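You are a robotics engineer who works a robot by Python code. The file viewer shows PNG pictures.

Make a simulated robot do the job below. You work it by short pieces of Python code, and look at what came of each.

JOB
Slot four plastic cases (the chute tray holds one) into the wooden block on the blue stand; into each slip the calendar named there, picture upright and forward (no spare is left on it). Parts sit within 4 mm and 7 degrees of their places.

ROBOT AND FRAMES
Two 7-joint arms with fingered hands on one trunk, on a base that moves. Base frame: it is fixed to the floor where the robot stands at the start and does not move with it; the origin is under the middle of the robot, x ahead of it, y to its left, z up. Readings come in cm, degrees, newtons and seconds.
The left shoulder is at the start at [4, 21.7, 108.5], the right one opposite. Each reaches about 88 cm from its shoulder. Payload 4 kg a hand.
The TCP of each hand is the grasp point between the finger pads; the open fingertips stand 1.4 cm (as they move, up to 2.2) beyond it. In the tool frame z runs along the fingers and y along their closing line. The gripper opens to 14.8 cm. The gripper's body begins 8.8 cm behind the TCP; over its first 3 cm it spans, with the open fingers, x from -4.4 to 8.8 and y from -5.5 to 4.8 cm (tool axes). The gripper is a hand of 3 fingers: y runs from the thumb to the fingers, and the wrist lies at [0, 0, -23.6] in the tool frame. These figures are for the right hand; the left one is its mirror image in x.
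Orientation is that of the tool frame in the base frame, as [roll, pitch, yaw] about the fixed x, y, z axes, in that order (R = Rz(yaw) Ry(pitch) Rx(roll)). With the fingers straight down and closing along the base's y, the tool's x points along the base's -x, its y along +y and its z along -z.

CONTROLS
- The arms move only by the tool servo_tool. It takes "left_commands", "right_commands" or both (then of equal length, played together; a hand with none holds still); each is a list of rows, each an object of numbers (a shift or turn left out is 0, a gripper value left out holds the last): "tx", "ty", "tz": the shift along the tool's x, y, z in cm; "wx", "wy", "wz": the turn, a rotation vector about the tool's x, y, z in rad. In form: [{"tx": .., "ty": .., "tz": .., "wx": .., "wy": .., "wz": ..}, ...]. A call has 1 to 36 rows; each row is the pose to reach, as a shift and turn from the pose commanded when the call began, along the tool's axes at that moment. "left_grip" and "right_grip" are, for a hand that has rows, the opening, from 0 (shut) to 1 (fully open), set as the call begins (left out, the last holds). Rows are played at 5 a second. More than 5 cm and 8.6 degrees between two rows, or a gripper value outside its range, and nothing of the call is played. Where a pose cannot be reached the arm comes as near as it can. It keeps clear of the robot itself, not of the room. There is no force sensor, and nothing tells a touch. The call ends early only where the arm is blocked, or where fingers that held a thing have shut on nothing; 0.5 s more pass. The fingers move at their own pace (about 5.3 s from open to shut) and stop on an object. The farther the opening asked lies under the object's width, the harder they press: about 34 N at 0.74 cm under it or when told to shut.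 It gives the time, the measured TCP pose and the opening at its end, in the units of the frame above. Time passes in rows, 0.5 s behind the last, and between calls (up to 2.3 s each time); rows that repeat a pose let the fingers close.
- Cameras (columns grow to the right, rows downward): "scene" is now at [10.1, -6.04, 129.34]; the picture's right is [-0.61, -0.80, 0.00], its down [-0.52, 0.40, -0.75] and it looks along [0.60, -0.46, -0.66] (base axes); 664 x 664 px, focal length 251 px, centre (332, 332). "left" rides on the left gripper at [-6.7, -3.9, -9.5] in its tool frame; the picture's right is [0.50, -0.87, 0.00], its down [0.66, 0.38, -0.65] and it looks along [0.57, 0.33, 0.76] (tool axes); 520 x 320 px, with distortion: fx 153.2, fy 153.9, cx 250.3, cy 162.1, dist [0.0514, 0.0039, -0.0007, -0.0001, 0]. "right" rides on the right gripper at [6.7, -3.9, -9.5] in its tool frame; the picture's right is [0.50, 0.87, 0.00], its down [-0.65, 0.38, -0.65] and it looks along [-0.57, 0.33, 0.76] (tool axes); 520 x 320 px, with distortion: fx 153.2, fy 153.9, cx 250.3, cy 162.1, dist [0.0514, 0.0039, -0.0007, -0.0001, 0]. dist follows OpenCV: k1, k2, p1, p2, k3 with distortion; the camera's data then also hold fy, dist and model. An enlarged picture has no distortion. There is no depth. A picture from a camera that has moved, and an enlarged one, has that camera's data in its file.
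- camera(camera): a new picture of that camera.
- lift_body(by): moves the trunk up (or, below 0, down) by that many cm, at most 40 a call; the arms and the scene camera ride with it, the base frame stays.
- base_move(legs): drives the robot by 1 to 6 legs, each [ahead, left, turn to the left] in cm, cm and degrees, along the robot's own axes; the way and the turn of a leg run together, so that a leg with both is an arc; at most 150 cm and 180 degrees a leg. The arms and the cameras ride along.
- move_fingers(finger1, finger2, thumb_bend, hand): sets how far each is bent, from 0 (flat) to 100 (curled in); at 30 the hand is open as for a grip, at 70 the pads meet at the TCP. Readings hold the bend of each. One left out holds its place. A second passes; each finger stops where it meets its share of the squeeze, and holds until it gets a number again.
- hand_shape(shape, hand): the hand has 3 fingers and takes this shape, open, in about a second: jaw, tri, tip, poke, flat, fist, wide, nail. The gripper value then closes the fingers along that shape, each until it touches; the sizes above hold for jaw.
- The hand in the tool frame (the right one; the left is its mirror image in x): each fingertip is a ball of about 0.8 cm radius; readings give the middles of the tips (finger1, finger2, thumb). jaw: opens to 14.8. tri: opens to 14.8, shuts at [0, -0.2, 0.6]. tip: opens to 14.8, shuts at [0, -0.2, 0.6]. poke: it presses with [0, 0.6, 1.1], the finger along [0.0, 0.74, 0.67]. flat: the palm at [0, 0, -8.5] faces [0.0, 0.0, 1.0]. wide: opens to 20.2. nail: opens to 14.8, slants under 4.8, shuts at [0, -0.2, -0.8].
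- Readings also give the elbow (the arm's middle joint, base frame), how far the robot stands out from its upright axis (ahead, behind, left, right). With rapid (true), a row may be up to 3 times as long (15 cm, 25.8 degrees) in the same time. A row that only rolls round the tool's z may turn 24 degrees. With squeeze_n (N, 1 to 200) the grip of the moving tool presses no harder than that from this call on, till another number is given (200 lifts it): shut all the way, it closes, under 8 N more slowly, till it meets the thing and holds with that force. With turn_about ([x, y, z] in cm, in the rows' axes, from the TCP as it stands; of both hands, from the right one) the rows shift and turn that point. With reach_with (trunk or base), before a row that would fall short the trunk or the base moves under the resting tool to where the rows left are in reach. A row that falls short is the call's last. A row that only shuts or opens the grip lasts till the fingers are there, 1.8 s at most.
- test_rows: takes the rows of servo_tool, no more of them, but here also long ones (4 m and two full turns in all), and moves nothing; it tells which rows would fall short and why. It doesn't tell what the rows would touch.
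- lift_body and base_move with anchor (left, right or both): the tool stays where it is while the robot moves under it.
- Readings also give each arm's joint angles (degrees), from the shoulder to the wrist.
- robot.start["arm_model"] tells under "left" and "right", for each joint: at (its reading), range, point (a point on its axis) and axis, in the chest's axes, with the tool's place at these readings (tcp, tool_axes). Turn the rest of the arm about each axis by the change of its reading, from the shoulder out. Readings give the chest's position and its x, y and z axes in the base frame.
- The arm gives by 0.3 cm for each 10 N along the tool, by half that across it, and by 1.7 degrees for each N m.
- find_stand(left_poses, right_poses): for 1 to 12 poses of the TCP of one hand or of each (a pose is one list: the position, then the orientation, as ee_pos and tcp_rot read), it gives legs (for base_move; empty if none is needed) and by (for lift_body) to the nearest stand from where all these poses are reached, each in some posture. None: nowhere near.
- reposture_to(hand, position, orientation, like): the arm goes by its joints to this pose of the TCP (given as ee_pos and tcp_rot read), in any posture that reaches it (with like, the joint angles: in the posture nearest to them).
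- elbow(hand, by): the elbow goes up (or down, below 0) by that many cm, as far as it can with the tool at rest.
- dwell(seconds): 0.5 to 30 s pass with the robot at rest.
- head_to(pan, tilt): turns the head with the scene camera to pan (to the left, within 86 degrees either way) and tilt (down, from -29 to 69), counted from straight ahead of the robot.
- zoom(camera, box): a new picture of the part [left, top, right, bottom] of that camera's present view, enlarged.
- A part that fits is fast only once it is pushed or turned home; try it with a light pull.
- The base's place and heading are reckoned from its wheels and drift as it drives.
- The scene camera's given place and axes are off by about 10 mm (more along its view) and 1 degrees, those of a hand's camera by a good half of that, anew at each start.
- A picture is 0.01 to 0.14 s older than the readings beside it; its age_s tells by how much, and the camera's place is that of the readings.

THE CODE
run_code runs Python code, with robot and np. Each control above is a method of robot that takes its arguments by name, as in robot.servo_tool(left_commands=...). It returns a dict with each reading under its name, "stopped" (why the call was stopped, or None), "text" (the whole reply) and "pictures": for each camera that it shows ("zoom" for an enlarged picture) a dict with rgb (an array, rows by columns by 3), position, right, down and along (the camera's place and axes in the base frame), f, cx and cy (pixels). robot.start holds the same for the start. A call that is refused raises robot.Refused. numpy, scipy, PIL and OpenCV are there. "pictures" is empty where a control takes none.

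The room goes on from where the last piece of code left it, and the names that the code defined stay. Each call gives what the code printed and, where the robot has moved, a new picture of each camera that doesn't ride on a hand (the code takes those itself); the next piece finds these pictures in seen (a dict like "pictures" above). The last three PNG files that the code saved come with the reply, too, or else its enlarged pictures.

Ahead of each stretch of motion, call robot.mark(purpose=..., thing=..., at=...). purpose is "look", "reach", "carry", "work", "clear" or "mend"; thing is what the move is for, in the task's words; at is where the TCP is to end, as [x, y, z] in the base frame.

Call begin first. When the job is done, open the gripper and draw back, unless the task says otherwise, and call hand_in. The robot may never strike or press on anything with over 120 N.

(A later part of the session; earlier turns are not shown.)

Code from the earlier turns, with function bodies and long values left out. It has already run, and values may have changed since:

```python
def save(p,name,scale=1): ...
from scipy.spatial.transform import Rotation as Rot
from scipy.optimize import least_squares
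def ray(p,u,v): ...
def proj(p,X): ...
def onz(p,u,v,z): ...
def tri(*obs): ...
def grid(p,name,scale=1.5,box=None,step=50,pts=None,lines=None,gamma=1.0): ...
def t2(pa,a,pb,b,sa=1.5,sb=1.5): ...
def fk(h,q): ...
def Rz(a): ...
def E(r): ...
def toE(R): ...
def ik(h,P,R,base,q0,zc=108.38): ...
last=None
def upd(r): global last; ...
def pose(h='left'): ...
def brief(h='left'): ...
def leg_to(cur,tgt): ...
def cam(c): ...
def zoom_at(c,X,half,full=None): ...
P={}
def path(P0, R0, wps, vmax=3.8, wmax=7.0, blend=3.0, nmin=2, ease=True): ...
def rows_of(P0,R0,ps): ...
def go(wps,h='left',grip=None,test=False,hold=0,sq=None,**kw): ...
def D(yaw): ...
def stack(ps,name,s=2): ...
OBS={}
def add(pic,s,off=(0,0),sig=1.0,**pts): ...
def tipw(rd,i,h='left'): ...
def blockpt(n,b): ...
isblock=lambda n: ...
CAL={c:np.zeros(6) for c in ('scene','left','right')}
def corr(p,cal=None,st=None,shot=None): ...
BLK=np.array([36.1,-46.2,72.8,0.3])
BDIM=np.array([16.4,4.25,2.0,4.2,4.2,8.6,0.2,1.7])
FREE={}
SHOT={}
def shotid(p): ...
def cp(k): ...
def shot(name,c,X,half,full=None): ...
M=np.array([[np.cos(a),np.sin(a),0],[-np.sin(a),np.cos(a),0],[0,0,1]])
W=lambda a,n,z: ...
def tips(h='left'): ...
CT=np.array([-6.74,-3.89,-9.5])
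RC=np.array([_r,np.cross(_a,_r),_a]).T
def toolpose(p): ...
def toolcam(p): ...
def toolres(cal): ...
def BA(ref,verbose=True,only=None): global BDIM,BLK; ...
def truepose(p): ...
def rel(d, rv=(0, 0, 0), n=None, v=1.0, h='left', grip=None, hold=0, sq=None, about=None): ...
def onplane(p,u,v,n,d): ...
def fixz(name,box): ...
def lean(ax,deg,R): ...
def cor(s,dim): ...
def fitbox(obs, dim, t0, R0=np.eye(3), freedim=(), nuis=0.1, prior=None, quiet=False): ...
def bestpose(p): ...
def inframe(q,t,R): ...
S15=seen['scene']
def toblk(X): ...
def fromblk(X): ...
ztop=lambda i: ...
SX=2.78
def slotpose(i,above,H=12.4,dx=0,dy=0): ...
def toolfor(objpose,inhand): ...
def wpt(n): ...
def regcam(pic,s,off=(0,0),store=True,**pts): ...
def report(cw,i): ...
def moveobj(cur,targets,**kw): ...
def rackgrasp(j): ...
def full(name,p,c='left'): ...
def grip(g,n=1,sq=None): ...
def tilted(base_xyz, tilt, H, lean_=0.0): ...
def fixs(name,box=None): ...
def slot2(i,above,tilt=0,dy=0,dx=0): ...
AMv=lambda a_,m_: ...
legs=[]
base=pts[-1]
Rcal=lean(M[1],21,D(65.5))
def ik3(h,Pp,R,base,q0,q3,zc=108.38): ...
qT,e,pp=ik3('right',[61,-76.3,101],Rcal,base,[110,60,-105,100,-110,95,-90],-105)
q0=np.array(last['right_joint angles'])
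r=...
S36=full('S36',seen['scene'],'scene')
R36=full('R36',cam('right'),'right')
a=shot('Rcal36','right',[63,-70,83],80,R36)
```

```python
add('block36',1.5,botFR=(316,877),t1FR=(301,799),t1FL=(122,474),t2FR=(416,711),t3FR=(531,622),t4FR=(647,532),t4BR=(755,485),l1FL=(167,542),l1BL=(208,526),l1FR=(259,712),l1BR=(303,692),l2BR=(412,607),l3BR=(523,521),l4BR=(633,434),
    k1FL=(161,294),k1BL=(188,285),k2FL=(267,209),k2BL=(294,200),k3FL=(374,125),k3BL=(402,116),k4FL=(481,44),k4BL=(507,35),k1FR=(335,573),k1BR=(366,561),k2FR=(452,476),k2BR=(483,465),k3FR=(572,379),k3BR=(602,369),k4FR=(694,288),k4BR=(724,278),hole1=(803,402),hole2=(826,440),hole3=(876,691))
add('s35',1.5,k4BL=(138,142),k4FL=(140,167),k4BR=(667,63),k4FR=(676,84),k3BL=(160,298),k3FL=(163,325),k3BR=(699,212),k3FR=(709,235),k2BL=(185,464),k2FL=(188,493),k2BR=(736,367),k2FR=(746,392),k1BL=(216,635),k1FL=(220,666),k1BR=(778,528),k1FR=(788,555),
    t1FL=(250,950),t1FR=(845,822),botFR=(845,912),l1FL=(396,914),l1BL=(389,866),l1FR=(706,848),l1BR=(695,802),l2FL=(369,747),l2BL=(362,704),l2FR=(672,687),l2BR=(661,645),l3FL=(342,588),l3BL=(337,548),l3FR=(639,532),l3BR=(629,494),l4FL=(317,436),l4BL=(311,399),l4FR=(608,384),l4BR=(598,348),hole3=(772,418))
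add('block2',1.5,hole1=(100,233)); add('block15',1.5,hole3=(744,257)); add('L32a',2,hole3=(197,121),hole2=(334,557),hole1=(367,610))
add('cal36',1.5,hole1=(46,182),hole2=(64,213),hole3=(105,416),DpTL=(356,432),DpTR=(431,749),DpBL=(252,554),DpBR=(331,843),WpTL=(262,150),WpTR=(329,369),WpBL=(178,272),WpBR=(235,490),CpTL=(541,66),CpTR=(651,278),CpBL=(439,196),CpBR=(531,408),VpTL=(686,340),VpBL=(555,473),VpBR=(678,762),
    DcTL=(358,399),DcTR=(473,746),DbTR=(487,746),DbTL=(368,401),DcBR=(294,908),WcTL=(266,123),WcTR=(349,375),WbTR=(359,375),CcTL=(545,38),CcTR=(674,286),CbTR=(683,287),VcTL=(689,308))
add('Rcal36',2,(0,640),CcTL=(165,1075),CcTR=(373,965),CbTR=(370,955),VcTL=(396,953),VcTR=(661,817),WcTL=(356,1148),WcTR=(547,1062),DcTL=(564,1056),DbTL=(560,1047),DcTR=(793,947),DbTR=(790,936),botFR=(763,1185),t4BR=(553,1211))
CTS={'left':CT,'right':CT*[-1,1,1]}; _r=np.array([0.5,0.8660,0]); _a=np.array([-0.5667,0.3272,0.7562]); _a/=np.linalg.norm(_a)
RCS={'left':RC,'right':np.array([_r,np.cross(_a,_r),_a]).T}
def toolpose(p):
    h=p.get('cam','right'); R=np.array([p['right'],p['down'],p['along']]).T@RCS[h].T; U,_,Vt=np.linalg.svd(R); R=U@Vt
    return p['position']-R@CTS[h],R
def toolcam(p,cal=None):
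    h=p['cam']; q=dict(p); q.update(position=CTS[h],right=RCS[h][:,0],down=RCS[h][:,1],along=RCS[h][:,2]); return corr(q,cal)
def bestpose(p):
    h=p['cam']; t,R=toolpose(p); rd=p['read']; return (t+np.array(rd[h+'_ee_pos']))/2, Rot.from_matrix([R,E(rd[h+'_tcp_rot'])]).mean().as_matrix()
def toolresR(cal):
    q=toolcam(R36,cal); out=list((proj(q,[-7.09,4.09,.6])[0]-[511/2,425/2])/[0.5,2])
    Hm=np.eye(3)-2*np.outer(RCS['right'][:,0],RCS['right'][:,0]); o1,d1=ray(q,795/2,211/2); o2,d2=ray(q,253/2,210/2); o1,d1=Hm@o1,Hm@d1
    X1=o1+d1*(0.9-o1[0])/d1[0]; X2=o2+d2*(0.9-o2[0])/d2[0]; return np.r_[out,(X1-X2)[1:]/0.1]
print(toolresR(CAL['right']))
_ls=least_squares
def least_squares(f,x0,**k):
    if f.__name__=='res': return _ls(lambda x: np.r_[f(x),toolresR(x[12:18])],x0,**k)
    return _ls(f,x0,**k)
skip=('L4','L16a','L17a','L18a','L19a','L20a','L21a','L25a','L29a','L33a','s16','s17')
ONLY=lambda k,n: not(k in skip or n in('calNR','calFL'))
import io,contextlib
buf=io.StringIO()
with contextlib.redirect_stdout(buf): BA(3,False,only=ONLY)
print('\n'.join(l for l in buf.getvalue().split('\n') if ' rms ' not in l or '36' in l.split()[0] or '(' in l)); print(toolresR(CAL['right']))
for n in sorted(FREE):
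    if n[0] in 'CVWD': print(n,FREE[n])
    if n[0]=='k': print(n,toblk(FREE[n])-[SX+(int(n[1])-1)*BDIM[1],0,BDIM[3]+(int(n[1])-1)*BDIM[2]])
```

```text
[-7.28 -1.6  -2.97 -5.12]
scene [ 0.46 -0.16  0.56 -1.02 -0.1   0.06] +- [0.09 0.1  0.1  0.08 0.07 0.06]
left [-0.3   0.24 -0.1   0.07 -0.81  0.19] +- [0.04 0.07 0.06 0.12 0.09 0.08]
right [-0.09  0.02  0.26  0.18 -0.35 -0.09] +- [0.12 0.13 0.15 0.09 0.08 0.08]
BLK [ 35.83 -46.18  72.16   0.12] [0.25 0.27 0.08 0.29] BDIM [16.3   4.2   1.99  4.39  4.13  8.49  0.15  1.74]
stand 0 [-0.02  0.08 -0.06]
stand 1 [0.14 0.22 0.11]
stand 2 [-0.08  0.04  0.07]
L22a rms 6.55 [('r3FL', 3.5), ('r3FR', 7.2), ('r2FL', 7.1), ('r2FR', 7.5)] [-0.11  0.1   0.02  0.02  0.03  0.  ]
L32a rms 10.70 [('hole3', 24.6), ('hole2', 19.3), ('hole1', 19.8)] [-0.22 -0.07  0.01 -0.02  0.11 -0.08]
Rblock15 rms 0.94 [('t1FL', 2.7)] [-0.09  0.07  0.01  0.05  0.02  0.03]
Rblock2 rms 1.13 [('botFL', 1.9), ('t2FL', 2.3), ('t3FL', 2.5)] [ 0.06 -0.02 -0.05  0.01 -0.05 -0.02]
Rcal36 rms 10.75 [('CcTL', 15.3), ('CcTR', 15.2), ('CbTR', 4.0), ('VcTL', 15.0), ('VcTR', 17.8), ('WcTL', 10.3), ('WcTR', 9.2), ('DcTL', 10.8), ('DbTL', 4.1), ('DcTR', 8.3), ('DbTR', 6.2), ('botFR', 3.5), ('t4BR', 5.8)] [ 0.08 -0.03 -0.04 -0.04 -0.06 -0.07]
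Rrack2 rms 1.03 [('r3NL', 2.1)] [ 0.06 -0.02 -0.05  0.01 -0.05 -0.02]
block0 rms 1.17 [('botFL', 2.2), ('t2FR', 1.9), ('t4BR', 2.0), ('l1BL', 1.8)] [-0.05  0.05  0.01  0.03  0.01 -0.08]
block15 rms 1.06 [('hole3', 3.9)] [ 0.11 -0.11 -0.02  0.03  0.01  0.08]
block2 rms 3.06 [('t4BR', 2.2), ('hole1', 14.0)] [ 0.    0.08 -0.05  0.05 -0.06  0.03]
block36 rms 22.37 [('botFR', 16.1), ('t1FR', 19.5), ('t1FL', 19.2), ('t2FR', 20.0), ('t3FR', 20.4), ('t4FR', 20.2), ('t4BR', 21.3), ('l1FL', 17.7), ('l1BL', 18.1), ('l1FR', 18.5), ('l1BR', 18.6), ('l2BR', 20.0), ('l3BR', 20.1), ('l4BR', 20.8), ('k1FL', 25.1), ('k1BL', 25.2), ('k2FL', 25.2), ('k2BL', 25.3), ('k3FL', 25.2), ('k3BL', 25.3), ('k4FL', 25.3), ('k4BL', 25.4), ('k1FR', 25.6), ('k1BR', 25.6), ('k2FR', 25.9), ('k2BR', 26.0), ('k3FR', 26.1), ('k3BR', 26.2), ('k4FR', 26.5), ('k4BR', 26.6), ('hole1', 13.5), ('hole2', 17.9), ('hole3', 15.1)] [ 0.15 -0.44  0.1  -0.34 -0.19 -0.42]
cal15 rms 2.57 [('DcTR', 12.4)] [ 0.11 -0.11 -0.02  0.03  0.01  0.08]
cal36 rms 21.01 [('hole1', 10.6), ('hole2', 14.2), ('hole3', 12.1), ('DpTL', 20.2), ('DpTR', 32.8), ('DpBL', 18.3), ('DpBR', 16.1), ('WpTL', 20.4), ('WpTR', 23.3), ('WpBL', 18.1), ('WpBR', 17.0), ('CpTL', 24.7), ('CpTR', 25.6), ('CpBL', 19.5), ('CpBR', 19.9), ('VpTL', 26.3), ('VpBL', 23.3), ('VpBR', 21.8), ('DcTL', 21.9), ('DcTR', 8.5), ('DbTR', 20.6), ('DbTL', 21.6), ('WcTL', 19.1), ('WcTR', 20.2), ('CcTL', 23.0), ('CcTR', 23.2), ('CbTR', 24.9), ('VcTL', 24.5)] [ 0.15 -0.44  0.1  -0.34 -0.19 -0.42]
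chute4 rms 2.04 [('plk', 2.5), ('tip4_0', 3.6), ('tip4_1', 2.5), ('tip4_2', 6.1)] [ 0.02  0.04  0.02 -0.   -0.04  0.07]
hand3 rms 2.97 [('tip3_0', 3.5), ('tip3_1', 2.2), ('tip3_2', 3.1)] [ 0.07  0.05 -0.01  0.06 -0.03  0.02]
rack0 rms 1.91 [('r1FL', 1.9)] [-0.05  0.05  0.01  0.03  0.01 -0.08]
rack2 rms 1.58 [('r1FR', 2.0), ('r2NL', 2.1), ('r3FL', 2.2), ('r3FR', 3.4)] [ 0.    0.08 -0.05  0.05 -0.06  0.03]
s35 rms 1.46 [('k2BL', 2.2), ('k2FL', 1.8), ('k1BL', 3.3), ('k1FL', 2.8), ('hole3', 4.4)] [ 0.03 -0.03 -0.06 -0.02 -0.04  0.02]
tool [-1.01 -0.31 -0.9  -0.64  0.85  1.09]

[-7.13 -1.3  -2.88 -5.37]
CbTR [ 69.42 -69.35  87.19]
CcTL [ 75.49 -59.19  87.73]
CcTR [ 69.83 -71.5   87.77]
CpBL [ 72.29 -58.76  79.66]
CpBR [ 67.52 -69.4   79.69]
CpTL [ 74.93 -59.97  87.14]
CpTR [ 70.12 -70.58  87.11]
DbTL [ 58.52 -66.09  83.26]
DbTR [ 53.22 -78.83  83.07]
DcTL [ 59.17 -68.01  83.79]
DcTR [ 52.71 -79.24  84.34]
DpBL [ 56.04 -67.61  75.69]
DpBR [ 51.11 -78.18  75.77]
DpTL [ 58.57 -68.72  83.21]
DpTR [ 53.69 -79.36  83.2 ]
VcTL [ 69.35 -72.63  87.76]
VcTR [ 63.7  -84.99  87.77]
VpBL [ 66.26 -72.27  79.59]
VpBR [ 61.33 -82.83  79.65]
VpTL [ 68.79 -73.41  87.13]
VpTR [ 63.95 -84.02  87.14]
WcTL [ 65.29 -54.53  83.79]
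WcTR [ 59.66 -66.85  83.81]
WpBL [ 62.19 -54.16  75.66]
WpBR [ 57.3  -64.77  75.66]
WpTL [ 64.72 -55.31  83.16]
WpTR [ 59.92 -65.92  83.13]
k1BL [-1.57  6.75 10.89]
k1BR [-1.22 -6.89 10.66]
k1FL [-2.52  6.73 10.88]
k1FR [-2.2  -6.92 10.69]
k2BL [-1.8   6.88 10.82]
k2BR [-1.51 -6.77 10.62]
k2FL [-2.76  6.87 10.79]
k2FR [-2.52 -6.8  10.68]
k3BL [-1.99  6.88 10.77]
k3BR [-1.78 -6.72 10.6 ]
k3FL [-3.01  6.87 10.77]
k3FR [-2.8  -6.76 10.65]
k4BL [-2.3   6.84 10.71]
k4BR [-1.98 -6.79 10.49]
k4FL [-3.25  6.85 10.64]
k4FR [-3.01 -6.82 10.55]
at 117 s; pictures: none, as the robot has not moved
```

```python
good=[(k,n) for (k,n) in OBS if k in('block36','cal36') and (isblock(n) or (n[0] in 'CVWD' and n[1]=='p'))]
f=lambda x: np.concatenate([proj(corr(P[k]),Rz(x[2])@wpt(n)+[x[0],x[1],0])[0]-OBS[(k,n)][:2] for k,n in good])
s=_ls(f,np.zeros(3)); print(s.x,np.sqrt((s.fun**2).mean())); X3=s.x
BLK=np.r_[Rz(X3[2])@BLK[:3]+[X3[0],X3[1],0],BLK[3]+X3[2]]
for n in list(FREE): FREE[n]=Rz(X3[2])@FREE[n]+[X3[0],X3[1],0]
for k in list(SHOT): SHOT[k]=np.zeros(6)
def least_squares(f,x0,**k):
    if f.__name__=='res':
        x0=x0.copy(); x0[30:39]=np.tile(X3,3); g=lambda x: np.r_[f(x),toolresR(x[12:18])]
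        x0=_ls(g,x0,max_nfev=8,x_scale='jac').x
        return _ls(g,x0,x_scale='jac',**k)
    return _ls(f,x0,**k)
def runBA():
    buf=io.StringIO()
    with contextlib.redirect_stdout(buf): BA(3,False,only=ONLY)
    print('\n'.join(l for l in buf.getvalue().split('\n') if ' rms ' not in l or P[l.split()[0]]['stand']==3 or '(' in l)); print(toolresR(CAL['right']))
runBA()
for n in sorted(FREE):
    if n[0] in 'CVWD': print(n,FREE[n])
    if n[0]=='k': print(n,toblk(FREE[n])-[SX+(int(n[1])-1)*BDIM[1],0,BDIM[3]+(int(n[1])-1)*BDIM[2]])
```

```text
[-2.34  0.87  1.03] 2.7451897028005163
scene [ 0.68 -0.01  0.75 -0.8  -0.36 -0.13] +- [0.07 0.08 0.09 0.06 0.06 0.05]
left [-0.39  0.33 -0.07  0.38 -0.73  0.01] +- [0.04 0.06 0.05 0.1  0.08 0.07]
right [-0.48 -0.03  0.51 -0.03 -0.27 -0.28] +- [0.05 0.11 0.13 0.08 0.07 0.07]
BLK [ 34.43 -44.72  72.03   1.5 ] [0.12 0.17 0.08 0.1 ] BDIM [16.36  4.2   2.01  4.36  4.16  8.51  0.15  1.75]
stand 0 [-2.48  1.28  0.68]
stand 1 [-2.44  1.22  1.2 ]
stand 2 [-2.53  0.81  1.19]
Rblock15 rms 0.85 [('t1FL', 2.5)] [-0.13  0.12  0.    0.04  0.08  0.07]
Rblock2 rms 1.11 [('t2FL', 2.2), ('t3FL', 2.4)] [ 0.04 -0.01 -0.09  0.01 -0.01 -0.02]
Rcal36 rms 1.30 [('CcTR', 1.8), ('DcTR', 2.3), ('DbTR', 3.3)] [-0.06  0.24  0.    0.05  0.07 -0.08]
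Rrack2 rms 0.97 [('r3NL', 2.1)] [ 0.04 -0.01 -0.09  0.01 -0.01 -0.02]
block36 rms 0.64 [] [ 0.07 -0.25 -0.07 -0.02 -0.05  0.  ]
cal3 rms 0.71 [('DpTR', 2.5)] [ 0.02  0.07  0.01  0.   -0.02 -0.04]
cal36 rms 3.56 [('DpTR', 18.2), ('WpTR', 3.0)] [ 0.07 -0.25 -0.07 -0.02 -0.05  0.  ]
chute4 rms 1.64 [('plk', 2.6), ('tip4_0', 2.1), ('tip4_1', 2.7), ('tip4_2', 4.5)] [ 0.02  0.03  0.02 -0.02 -0.01  0.03]
hand3 rms 3.13 [('tip3_0', 3.5), ('tip3_1', 3.1), ('tip3_2', 2.8)] [ 0.02  0.07  0.01  0.   -0.02 -0.04]
rack2 rms 1.14 [('r1NL', 2.0), ('r2NL', 2.5), ('r3FR', 2.0)] [-0.09  0.09  0.07  0.03 -0.05 -0.01]
tool [-0.21 -0.15 -0.11 -0.55  0.39 -0.77]

[-1.15 -1.07  0.63  0.4 ]
CbTR [ 69.45 -69.4   87.6 ]
CcTL [ 74.39 -56.76  87.78]
CcTR [ 69.07 -69.26  87.76]
CpBL [ 71.21 -56.42  79.67]
CpBR [ 66.72 -67.21  79.67]
CpTL [ 73.74 -57.53  87.2 ]
CpTR [ 69.22 -68.28  87.15]
DbTL [ 58.67 -66.12  83.65]
DbTR [ 53.47 -78.59  83.42]
DcTL [ 58.26 -65.97  83.79]
DcTR [ 52.93 -78.48  83.75]
DpBL [ 55.13 -65.66  75.66]
DpBR [ 50.56 -76.45  75.66]
DpTL [ 57.71 -66.74  83.16]
DpTR [ 52.88 -77.37  83.25]
VcTL [ 68.61 -70.39  87.79]
VcTR [ 63.16 -82.84  87.8 ]
VpBL [ 65.4  -70.02  79.66]
VpBR [ 60.84 -80.81  79.63]
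VpTL [ 67.99 -71.13  87.19]
VpTR [ 63.42 -81.87  87.17]
WcTL [ 64.1  -52.35  83.77]
WcTR [ 58.75 -64.85  83.76]
WpBL [ 60.94 -52.03  75.67]
WpBR [ 56.36 -62.81  75.6 ]
WpTL [ 63.5  -53.13  83.16]
WpTR [ 58.87 -63.84  83.14]
k1BL [0.53 7.14 8.75]
k1BR [ 0.58 -7.22  8.8 ]
k1FL [-0.47  7.12  8.75]
k1FR [-0.45 -7.24  8.85]
k2BL [0.52 7.27 8.73]
k2BR [ 0.49 -7.11  8.81]
k2FL [-0.5   7.26  8.71]
k2FR [-0.57 -7.13  8.88]
k3BL [0.56 7.27 8.75]
k3BR [ 0.43 -7.07  8.83]
k3FL [-0.52  7.25  8.75]
k3FR [-0.64 -7.1   8.9 ]
k4BL [0.47 7.22 8.75]
k4BR [ 0.44 -7.15  8.78]
k4FL [-0.54  7.23  8.69]
k4FR [-0.65 -7.18  8.84]
at 117 s; pictures: none, as the robot has not moved
```

```python
del OBS[('cal36','DpTR')]
def calpose(c):
    TL,TR=FREE[c+'cTL'],FREE[c+'cTR']; x=TL-TR; x[2]=0; x/=np.linalg.norm(x)
    z=(FREE[c+'pBL']-FREE[c+'pTL']); z-=x*(x@z); z/=np.linalg.norm(z); y=np.cross(z,x)
    return (TL+TR)/2+0.235*y,np.array([x,y,z]).T
for c in 'DWCV': t,R=calpose(c); print(c,t,toE(R))
t,R=calpose('D'); print('height',R.T@(onplane(cp('cal36'),294/1.5,908/1.5,R[:,1],R[:,1]@FREE['DcTR'])-t))
def calgrasp(c):
    t,R=calpose(c); return t+R@[0,0.3,0.5],R
Pg,Rg=calgrasp('D'); Ph=Pg-Rg[:,2]*12
qT,e,pp=ik3('right',Ph,Rg,last['robot x, y, heading'],[110,60,-105,100,-110,95,-90],-105,117.27); print(qT,e,pp[3])
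robot.mark(purpose='reach',thing='Dunes calendar',at=Pg.tolist())
try:
    r=upd(robot.reposture_to(hand='right',position=Ph.round(2).tolist(),orientation=toE(Rg).round(2).tolist(),like=qT.round(1).tolist())); print(r['text'])
except robot.Refused as e: print('refused',e)
```

```text
D [ 55.8  -72.31  83.69] [-159.52    0.     66.94]
W [ 61.63 -58.69  83.68] [-159.64    0.     66.84]
C [ 71.93 -63.1   87.69] [-159.86    0.     66.92]
V [ 66.09 -76.7   87.71] [-159.48   -0.     66.38]
height [-6.8  -0.23 11.59]
[ 109.23  109.82 -105.    124.34 -108.95   98.38  -75.44] 5.154875645885537e-05 [  74.82 -103.99  113.52]
t: 129.5
left_ee_pos: [-9.46, -64.64, 110.98]
left_tcp_rot: [179.8, 0.1, -119.7]
left_grip_width: 3.43
left_shape: jaw
left_bend: [60.0, 61.0, 60.0]
left_fingertips: [[-2.24, 1.21, 0.58], [2.23, 1.21, 0.65], [0.0, -2.44, 0.59]]
left_joint angles: [122.1, 45.1, -102.2, 107.5, -103.8, 114.9, -103.8]
left_elbow: [-30.23, -83.6, 131.24]
right_ee_pos: [59.72, -74.15, 94.21]
right_tcp_rot: [-159.4, 0.0, 66.9]
right_grip_width: 14.77
right_shape: jaw
right_bend: [30.0, 30.0, 30.0]
right_fingertips: [[7.03, 4.1, 0.56], [-7.11, 4.01, 0.62], [0.0, -8.14, 0.61]]
right_joint angles: [101.6, 109.7, -98.9, 125.8, -106.3, 94.5, -73.0]
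right_elbow: [75.41, -104.15, 114.97]
trunk travel left (down, up): [-34.4, 16.2]
robot x, y, heading: [18.15, -105.74, 96.6]
stands out: [50.8, 27.6, 52.4, 63.4]
chest position: [18.34, -105.51, 117.27]
chest axes: [[-0.1203, 0.9927, -0.0027], [-0.9927, -0.1203, 0.001], [0.0007, 0.0028, 1.0]]
head pan, tilt: [-35.0, 41.9]
at 129 s; pictures: scene
```

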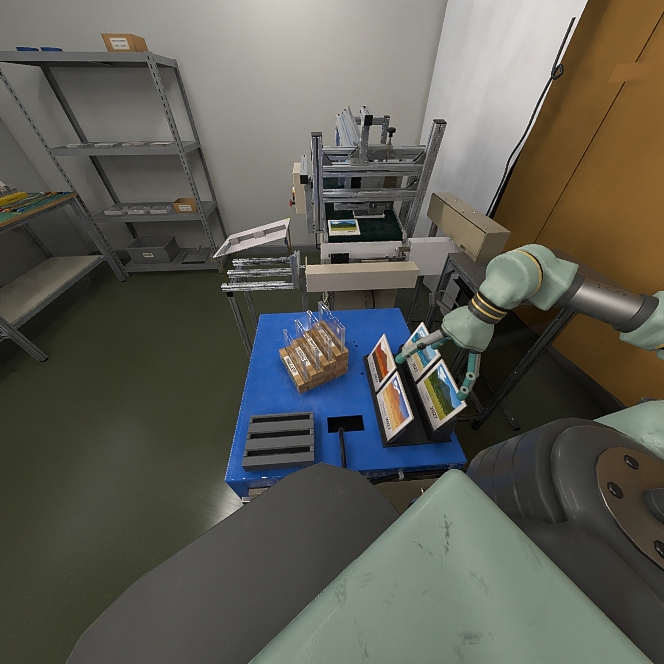

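```python
pose.__defaults__=('right',); brief.__defaults__=('right',); tips.__defaults__=('right',)
go.__defaults__=('right',None,False,0,None); rel.__defaults__=((0,0,0),None,1.0,'right',None,0,None,None)
def grip(g,n=1,sq=None):
    a=dict(right_commands=[{'tz':0}]*n,right_grip=g)
    if sq: a['squeeze_n']=sq
    r=upd(robot.servo_tool(**a)); brief()
def fixz(name,box): return full(name,robot.zoom(camera='right',box=box)['pictures']['zoom'],'right')
R37=full('R37',cam('right'),'right'); BOXR=[185,15,365,126]
a=fixz('R37a',BOXR)
r=go([(Pg-Rg[:,2]*2.6,Rg,0.55)],grip=0.2,sq=10)
R38=full('R38',cam('right'),'right'); b=fixz('R38a',BOXR); stack([a,b],'z1.png'); save(R38,'z2.png',2)
save(shot('s38','scene',Pg,55),'z3.png',1.5)
```

```text
17 rows; err [0.18 0.08 0.18] [ 0.05  0.11 -0.04]
t 133.4 pos [56.91, -72.63, 85.73] rot [-159.4, 0.0, 66.9] w 2.87 bend [62.0, 62.0, 63.0] tips [[1.97, 1.1, 0.53], [-1.99, 1.2, 0.65], [-0.01, -2.3, 0.56]] 
  q [101.1, 103.8, -118.7, 125.8, -109.3, 71.7, -60.6] elb [75.51, -100.62, 114.94] base [18.15, -105.74, 96.6] chest [18.24, -105.52, 117.4]
at 133 s; pictures: scene, z1.png, z2.png, z3.png
```

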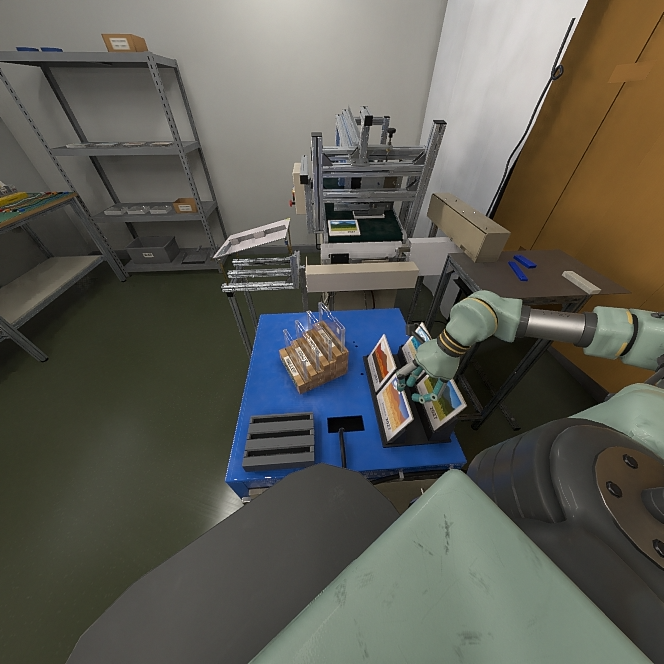

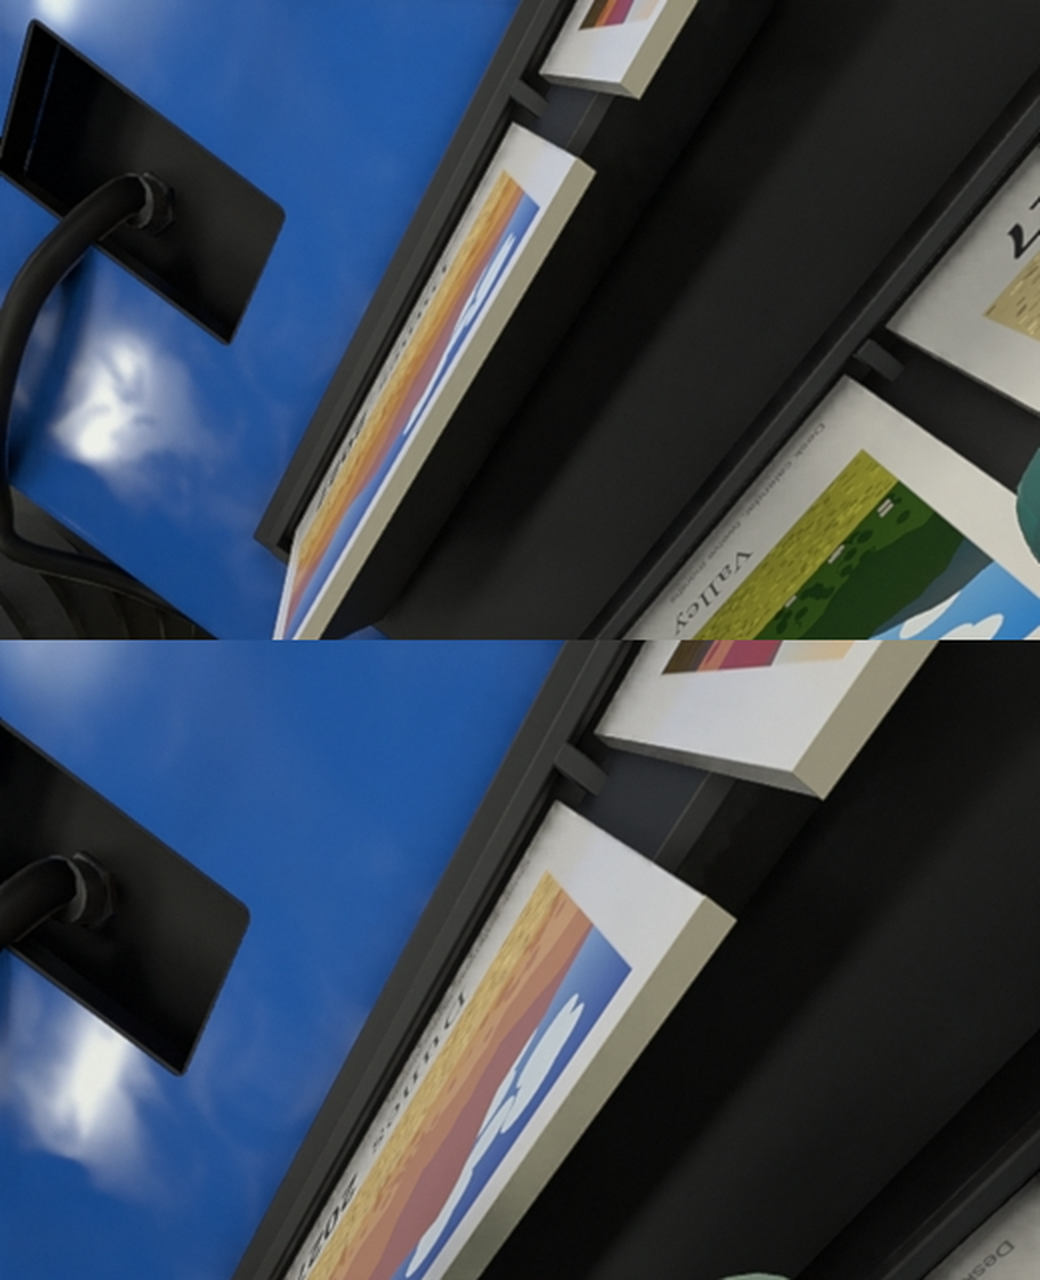

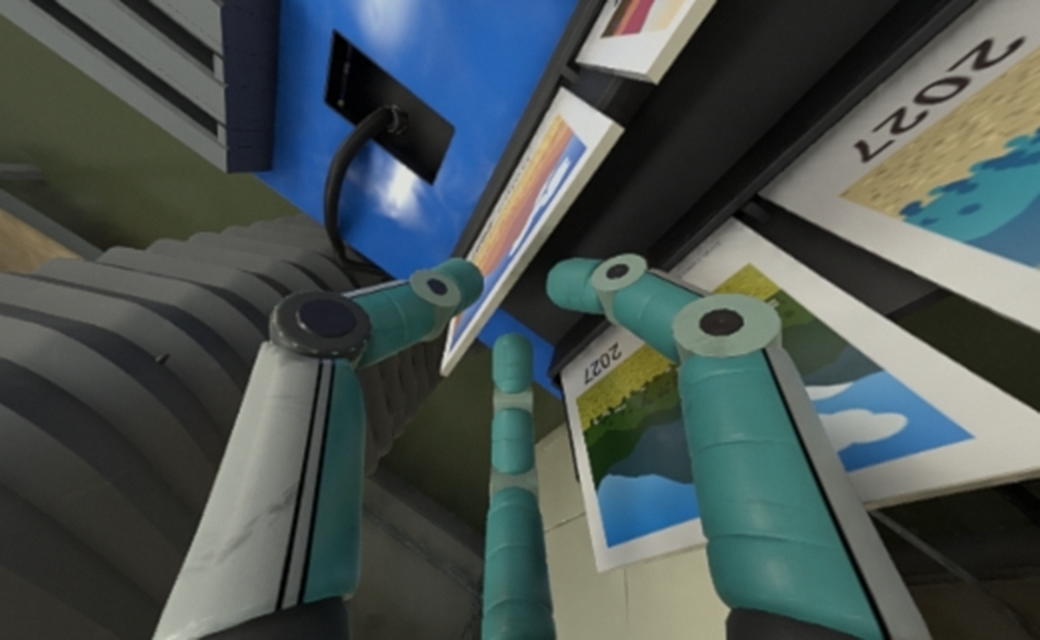

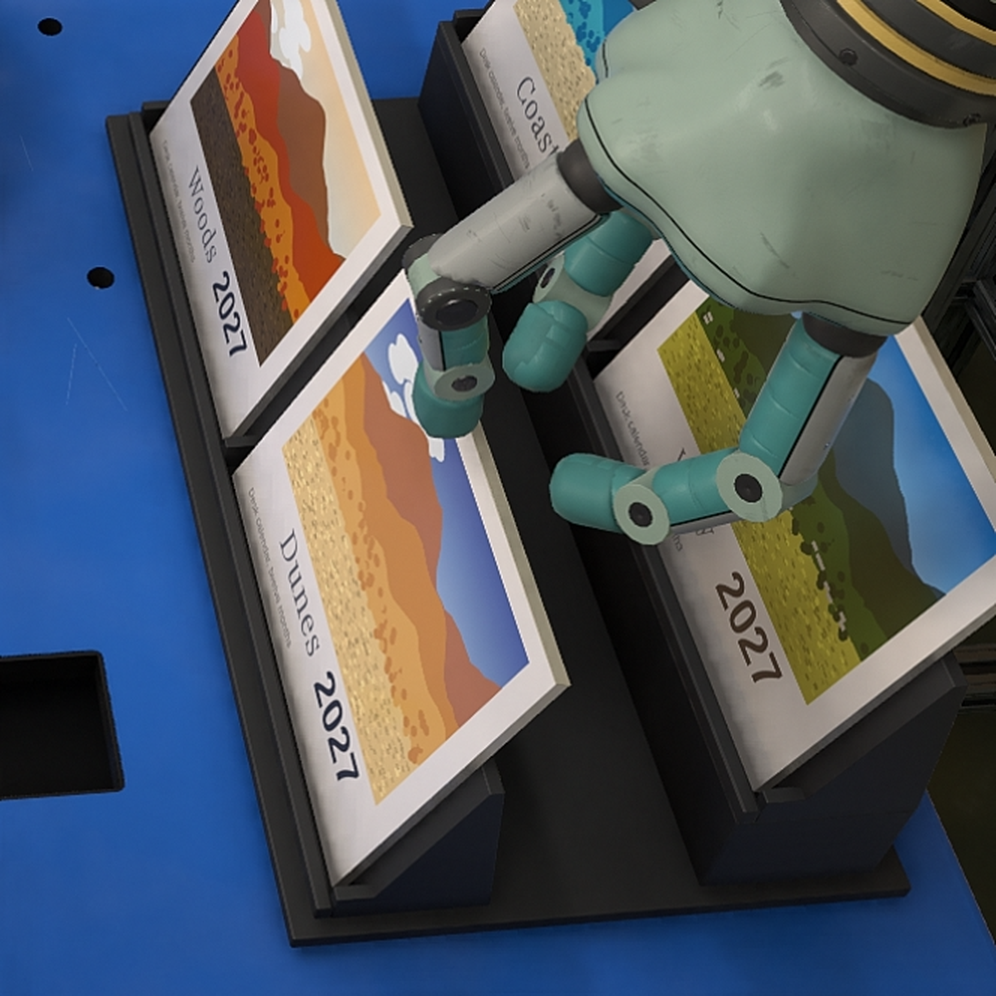

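```python
add('R37a',2,DcTL=(576,157),DbTL=(596,172),DcBL=(513,122),DpBL=(507,169),DpTL=(540,207),WcTR=(621,82),WbTR=(639,99),WcBR=(540,72),WpBR=(580,28),VpBL=(862,449))
add('R38a',2,(0,640),DcTL=(705,894),DbTL=(737,920),DcBL=(555,801),DpBL=(547,871),DpTL=(632,968),WcTR=(791,771),WbTR=(823,800),WcBR=(595,735),WpBR=(661,674),VpBL=(1100,1400))
del OBS[('R38a','VpBL')]
add('R38',2,sig=0.6,DcTR=(440,372),DbTR=(447,376),VpBL=(751,263),VpTL=(975,437),VpTR=(608,548),CpBR=(842,194),VcTR=(597,571))
add('s38',1.5,DcTR=(555,683),DbTR=(571,686),DcBR=(335,886),DpTR=(528,663),DpBR=(378,805),DpBL=(281,448),WcTR=(402,226),WbTR=(413,228),WpBR=(261,368),WpBL=(190,99),WcBR=(224,440),VpBL=(657,347),VpBR=(808,705),hole2=(49,27),hole3=(100,278))
ONLY=lambda k,n: not(k in skip or n in('calNR','calFL'))
runBA()
Pg,Rg=calgrasp('D'); tt,RR=bestpose(R38); print(RR.T@(Pg-tt),toE(Rg))
q=cp('R38'); qt=toolcam(R38); Rw=np.array([q['right'],q['down'],q['along']]).T@np.array([qt['right'],qt['down'],qt['along']]); tw=q['position']-Rw@qt['position']; print(Rw.T@(Pg-tw))
t,R=calpose('D')
for n in sorted(FREE):
    if n[0]=='D': print(n,R.T@(FREE[n]-t))
```

```text
scene [ 0.67  0.04  0.66 -0.78 -0.32 -0.12] +- [0.07 0.07 0.07 0.05 0.05 0.05]
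left [-0.38  0.33 -0.08  0.39 -0.75  0.03] +- [0.04 0.06 0.05 0.1  0.07 0.07]
right [-0.47 -0.15  0.38 -0.06 -0.33 -0.3 ] +- [0.04 0.08 0.08 0.06 0.06 0.06]
BLK [ 34.46 -44.66  71.99   1.49] [0.08 0.1  0.07 0.08] BDIM [16.38  4.21  2.01  4.36  4.16  8.52  0.15  1.75]
stand 0 [-2.39  1.42  0.68]
stand 1 [-2.36  1.32  1.21]
stand 2 [-2.49  0.87  1.19]
R37a rms 0.62 [] [ 0.03  0.11 -0.03 -0.01  0.03  0.04]
R38 rms 0.42 [] [-0.04 -0.03  0.04  0.    0.03 -0.01]
R38a rms 0.42 [] [-0.04 -0.03  0.04  0.    0.03 -0.01]
Rblock15 rms 0.86 [('t1FL', 2.5)] [-0.11  0.11  0.01  0.07  0.1   0.05]
Rblock2 rms 1.12 [('t2FL', 2.3), ('t3FL', 2.5)] [ 0.04 -0.02 -0.11  0.03 -0.02 -0.04]
Rcal36 rms 1.58 [('DcTR', 2.8), ('DbTR', 4.4)] [-0.09  0.3   0.02  0.05  0.09 -0.07]
Rrack2 rms 0.97 [('r3NL', 2.1)] [ 0.04 -0.02 -0.11  0.03 -0.02 -0.04]
block36 rms 0.64 [] [ 0.05 -0.17 -0.05 -0.03 -0.07 -0.01]
cal36 rms 0.93 [('WpTR', 3.2)] [ 0.05 -0.17 -0.05 -0.03 -0.07 -0.01]
chute4 rms 1.66 [('plk', 2.6), ('tip4_0', 1.8), ('tip4_1', 2.9), ('tip4_2', 4.6)] [ 0.03  0.03  0.02 -0.02 -0.02  0.03]
hand3 rms 3.25 [('tip3_0', 3.6), ('tip3_1', 3.2), ('tip3_2', 2.9)] [ 0.04  0.06 -0.01  0.02 -0.03 -0.03]
rack2 rms 1.15 [('r1NL', 2.0), ('r2NL', 2.5), ('r3FR', 2.0)] [-0.09  0.1   0.07  0.04 -0.05 -0.01]
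s38 rms 0.70 [] [ 0.05 -0.13 -0.02 -0.04 -0.04 -0.06]
tool [-0.31 -0.16 -0.2  -0.55  0.45 -0.56]

[-1.16 -0.75  0.53  0.28]
[-0.15 -0.03  2.73] [-160.02    0.     66.82]
[-0.17  0.01  2.69]
DbTL [ 6.81  0.21 -0.03]
DbTR [-6.84  0.22 -0.04]
DcBL [ 6.78 -0.28 11.75]
DcTL [ 6.81 -0.24 -0.01]
DcTR [-6.81 -0.23  0.01]
DpBL [ 5.85 -0.24  8.69]
DpBR [-5.88 -0.24  8.66]
DpTL [ 5.86 -0.24  0.65]
DpTR [-5.86 -0.26  0.67]
at 133 s; pictures: none, as the robot has not moved
```

```python
P0,R0=pose()
r=go([(P0+R0@[-0.16,0.0,2.75],Rg,0.9)])
grip(0.0)
R39=full('R39',cam('right'),'right'); b=fixz('R39a',BOXR); stack([R39,b],'z1.png')
save(shot('s39','scene',Pg,55),'z3.png',1.5)
```

```text
4 rows; err [-0.08  0.06 -0.05] [-0.17  0.1   0.08]
t 134.6 pos [55.88, -72.34, 83.11] rot [-160.0, 0.2, 66.9] w 2.87 bend [62.0, 62.0, 63.0] tips [[1.97, 1.1, 0.53], [-1.99, 1.2, 0.65], [-0.01, -2.3, 0.56]] 
  q [99.4, 100.7, -123.4, 125.5, -110.8, 64.5, -55.4] elb [75.75, -99.07, 114.93] base [18.15, -105.74, 96.6] chest [18.24, -105.51, 117.4]
t 136.7 pos [55.88, -72.32, 83.09] rot [-160.0, 0.1, 66.9] w 0.25 bend [70.0, 70.0, 69.0] tips [[0.59, 0.47, 0.61], [-0.65, 0.57, 0.55], [-0.06, -1.11, 0.65]] 
  q [99.4, 100.6, -123.5, 125.4, -110.8, 64.4, -55.4] elb [75.75, -99.07, 114.93] base [18.15, -105.74, 96.6] chest [18.24, -105.51, 117.4]
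at 137 s; pictures: scene, z1.png, z3.png
```

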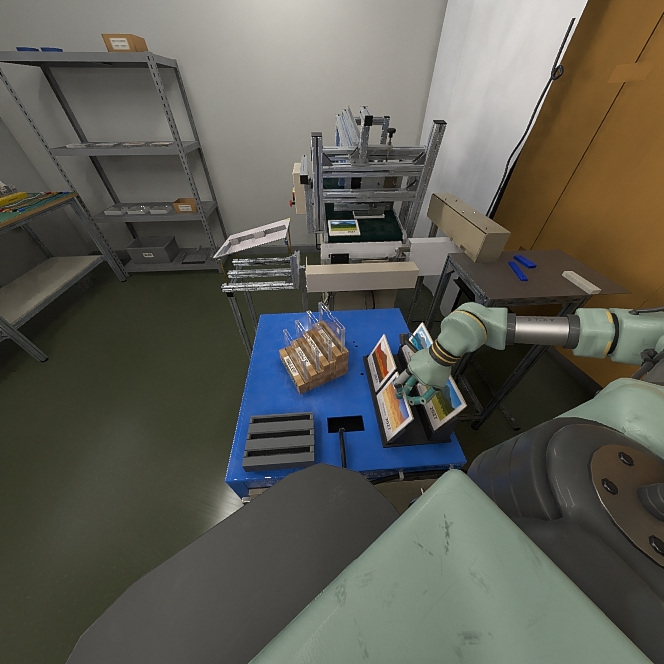

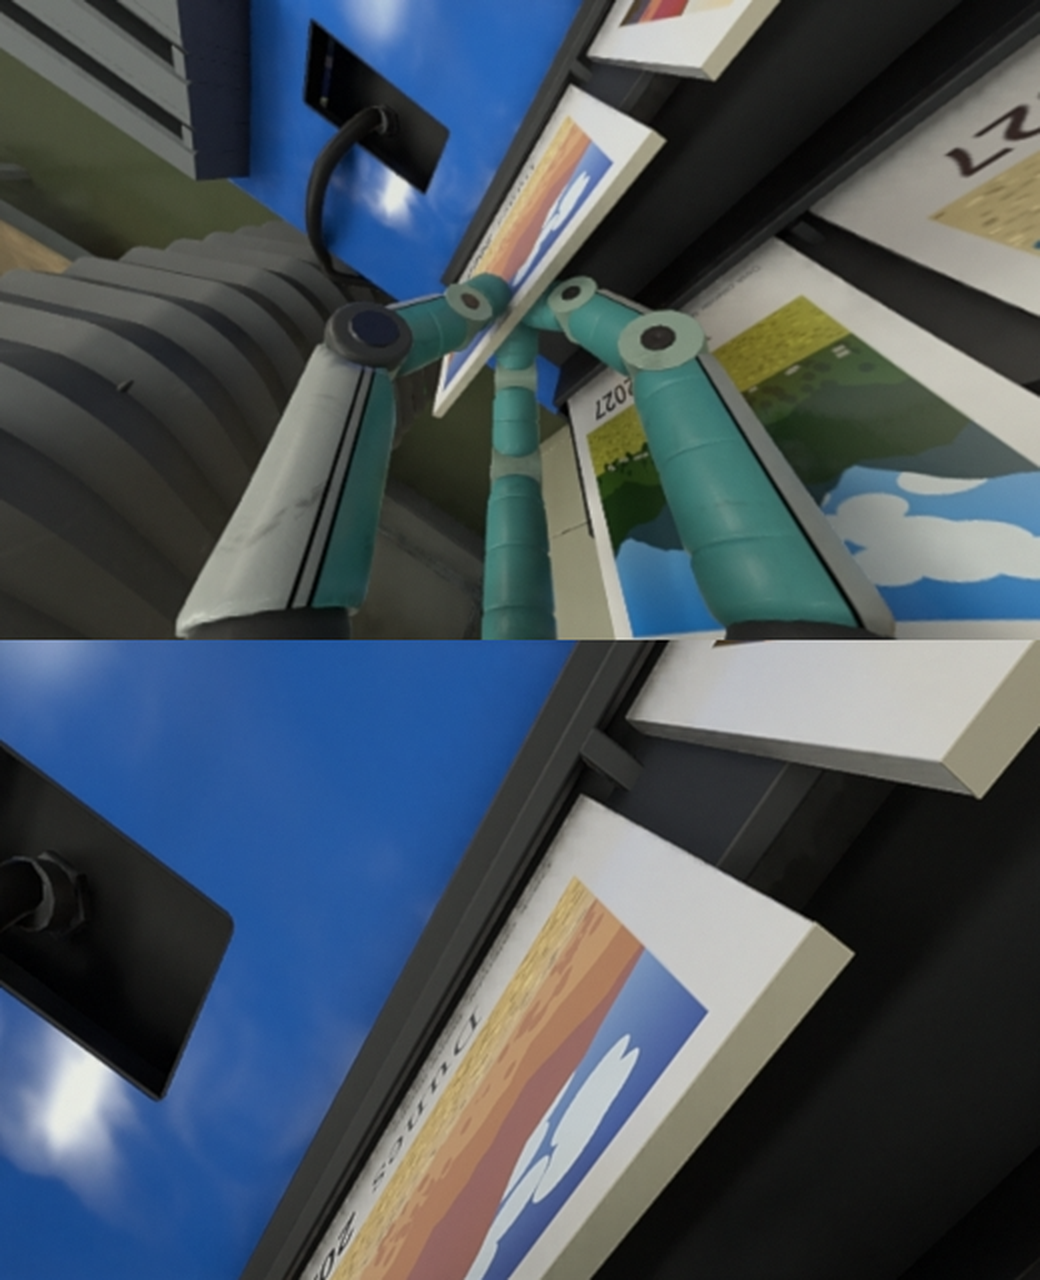

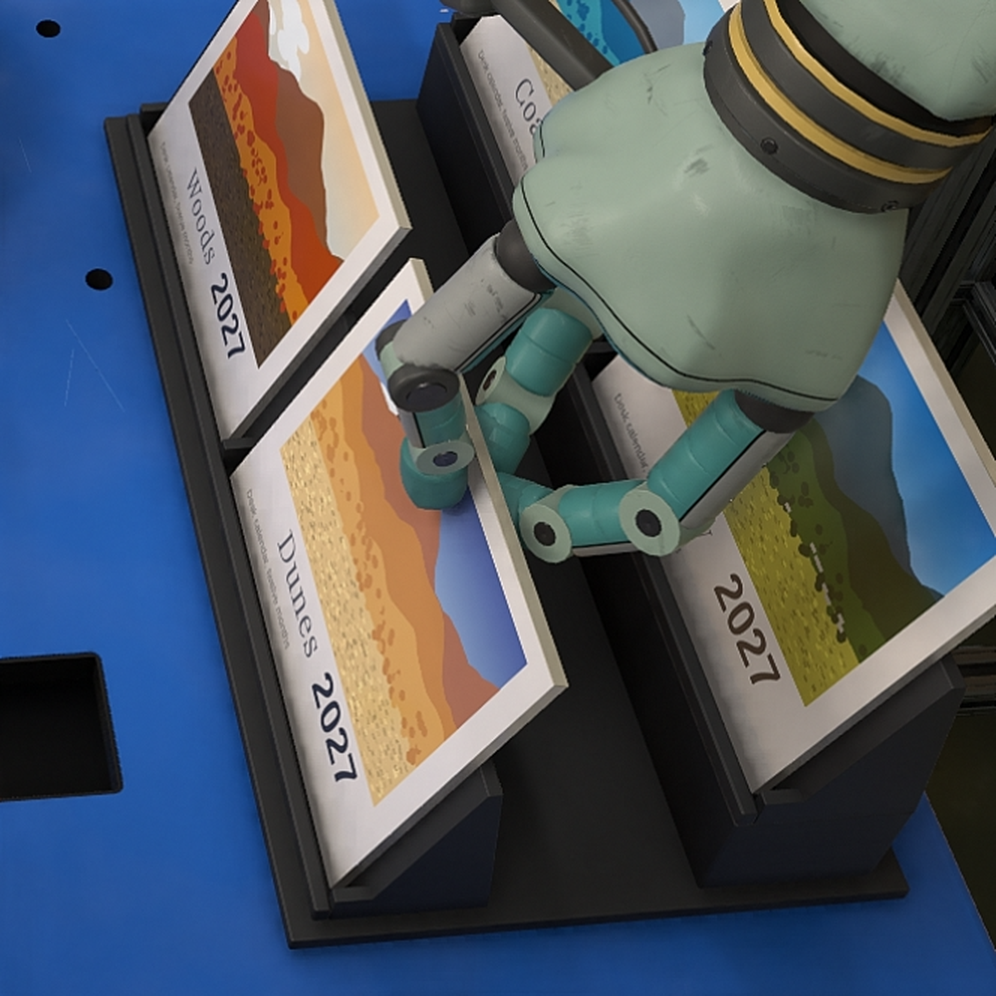

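```python
CALD=np.array([13.6,0.45,11.75]); HC_=11.75
IHC=(np.array([0,-0.3,-0.55+HC_/2]),np.eye(3))
def casetop(i): return np.mean([toblk(FREE['k%d%s'%(i+1,s)]) for s in('FL','FR','BL','BR')],0)
def calat(i,above,tilt=0,dy=0,dx=0): return tilted(casetop(i)+[dx,dy,above],tilt,HC_)
def liftwps():
    P0,R0=pose(); b=P0+R0@[0,-0.3,11.2]; Rv=D(toE(R0)[2]); b1=b-R0[:,2]*2.0-R0[:,1]*0.1
    frm=lambda b_,R_:(b_-R_@[0,-0.3,11.2],R_)
    return [frm(b1,R0)+(0.9,),frm(b1+[0,0,6]-Rv[:,1]*0.5,Rv)+(2.2,)]
Pt,Rt=toolfor(calat(3,1.2,-3,-0.15),IHC); print(Pt,toE(Rt))
robot.mark(purpose='carry',thing='Dunes calendar',at=Pt.tolist())
r=go(liftwps(),blend=0.8)
R40=full('R40',cam('right'),'right'); b=fixz('R40a',BOXR); stack([R40,b],'z1.png')
save(shot('s40','scene',pose()[0]-[0,0,5],60),'z3.png',1.5)
```

```text
[ 50.09 -43.78 103.55] [180.     3.    91.49]
9 rows; err [-0.05 -0.12  0.09] [-0.07 -0.41 -0.1 ]
t 138.9 pos [52.4, -70.99, 91.87] rot [179.6, -0.1, 66.8] w 0.26 bend [70.0, 70.0, 69.0] tips [[0.59, 0.47, 0.61], [-0.65, 0.57, 0.55], [-0.06, -1.11, 0.65]] 
  q [102.2, 84.3, -107.3, 135.7, -125.5, 103.6, -40.9] elb [74.4, -88.18, 117.84] base [18.15, -105.74, 96.6] chest [18.18, -105.42, 117.4]
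at 139 s; pictures: scene, z1.png, z3.png
```

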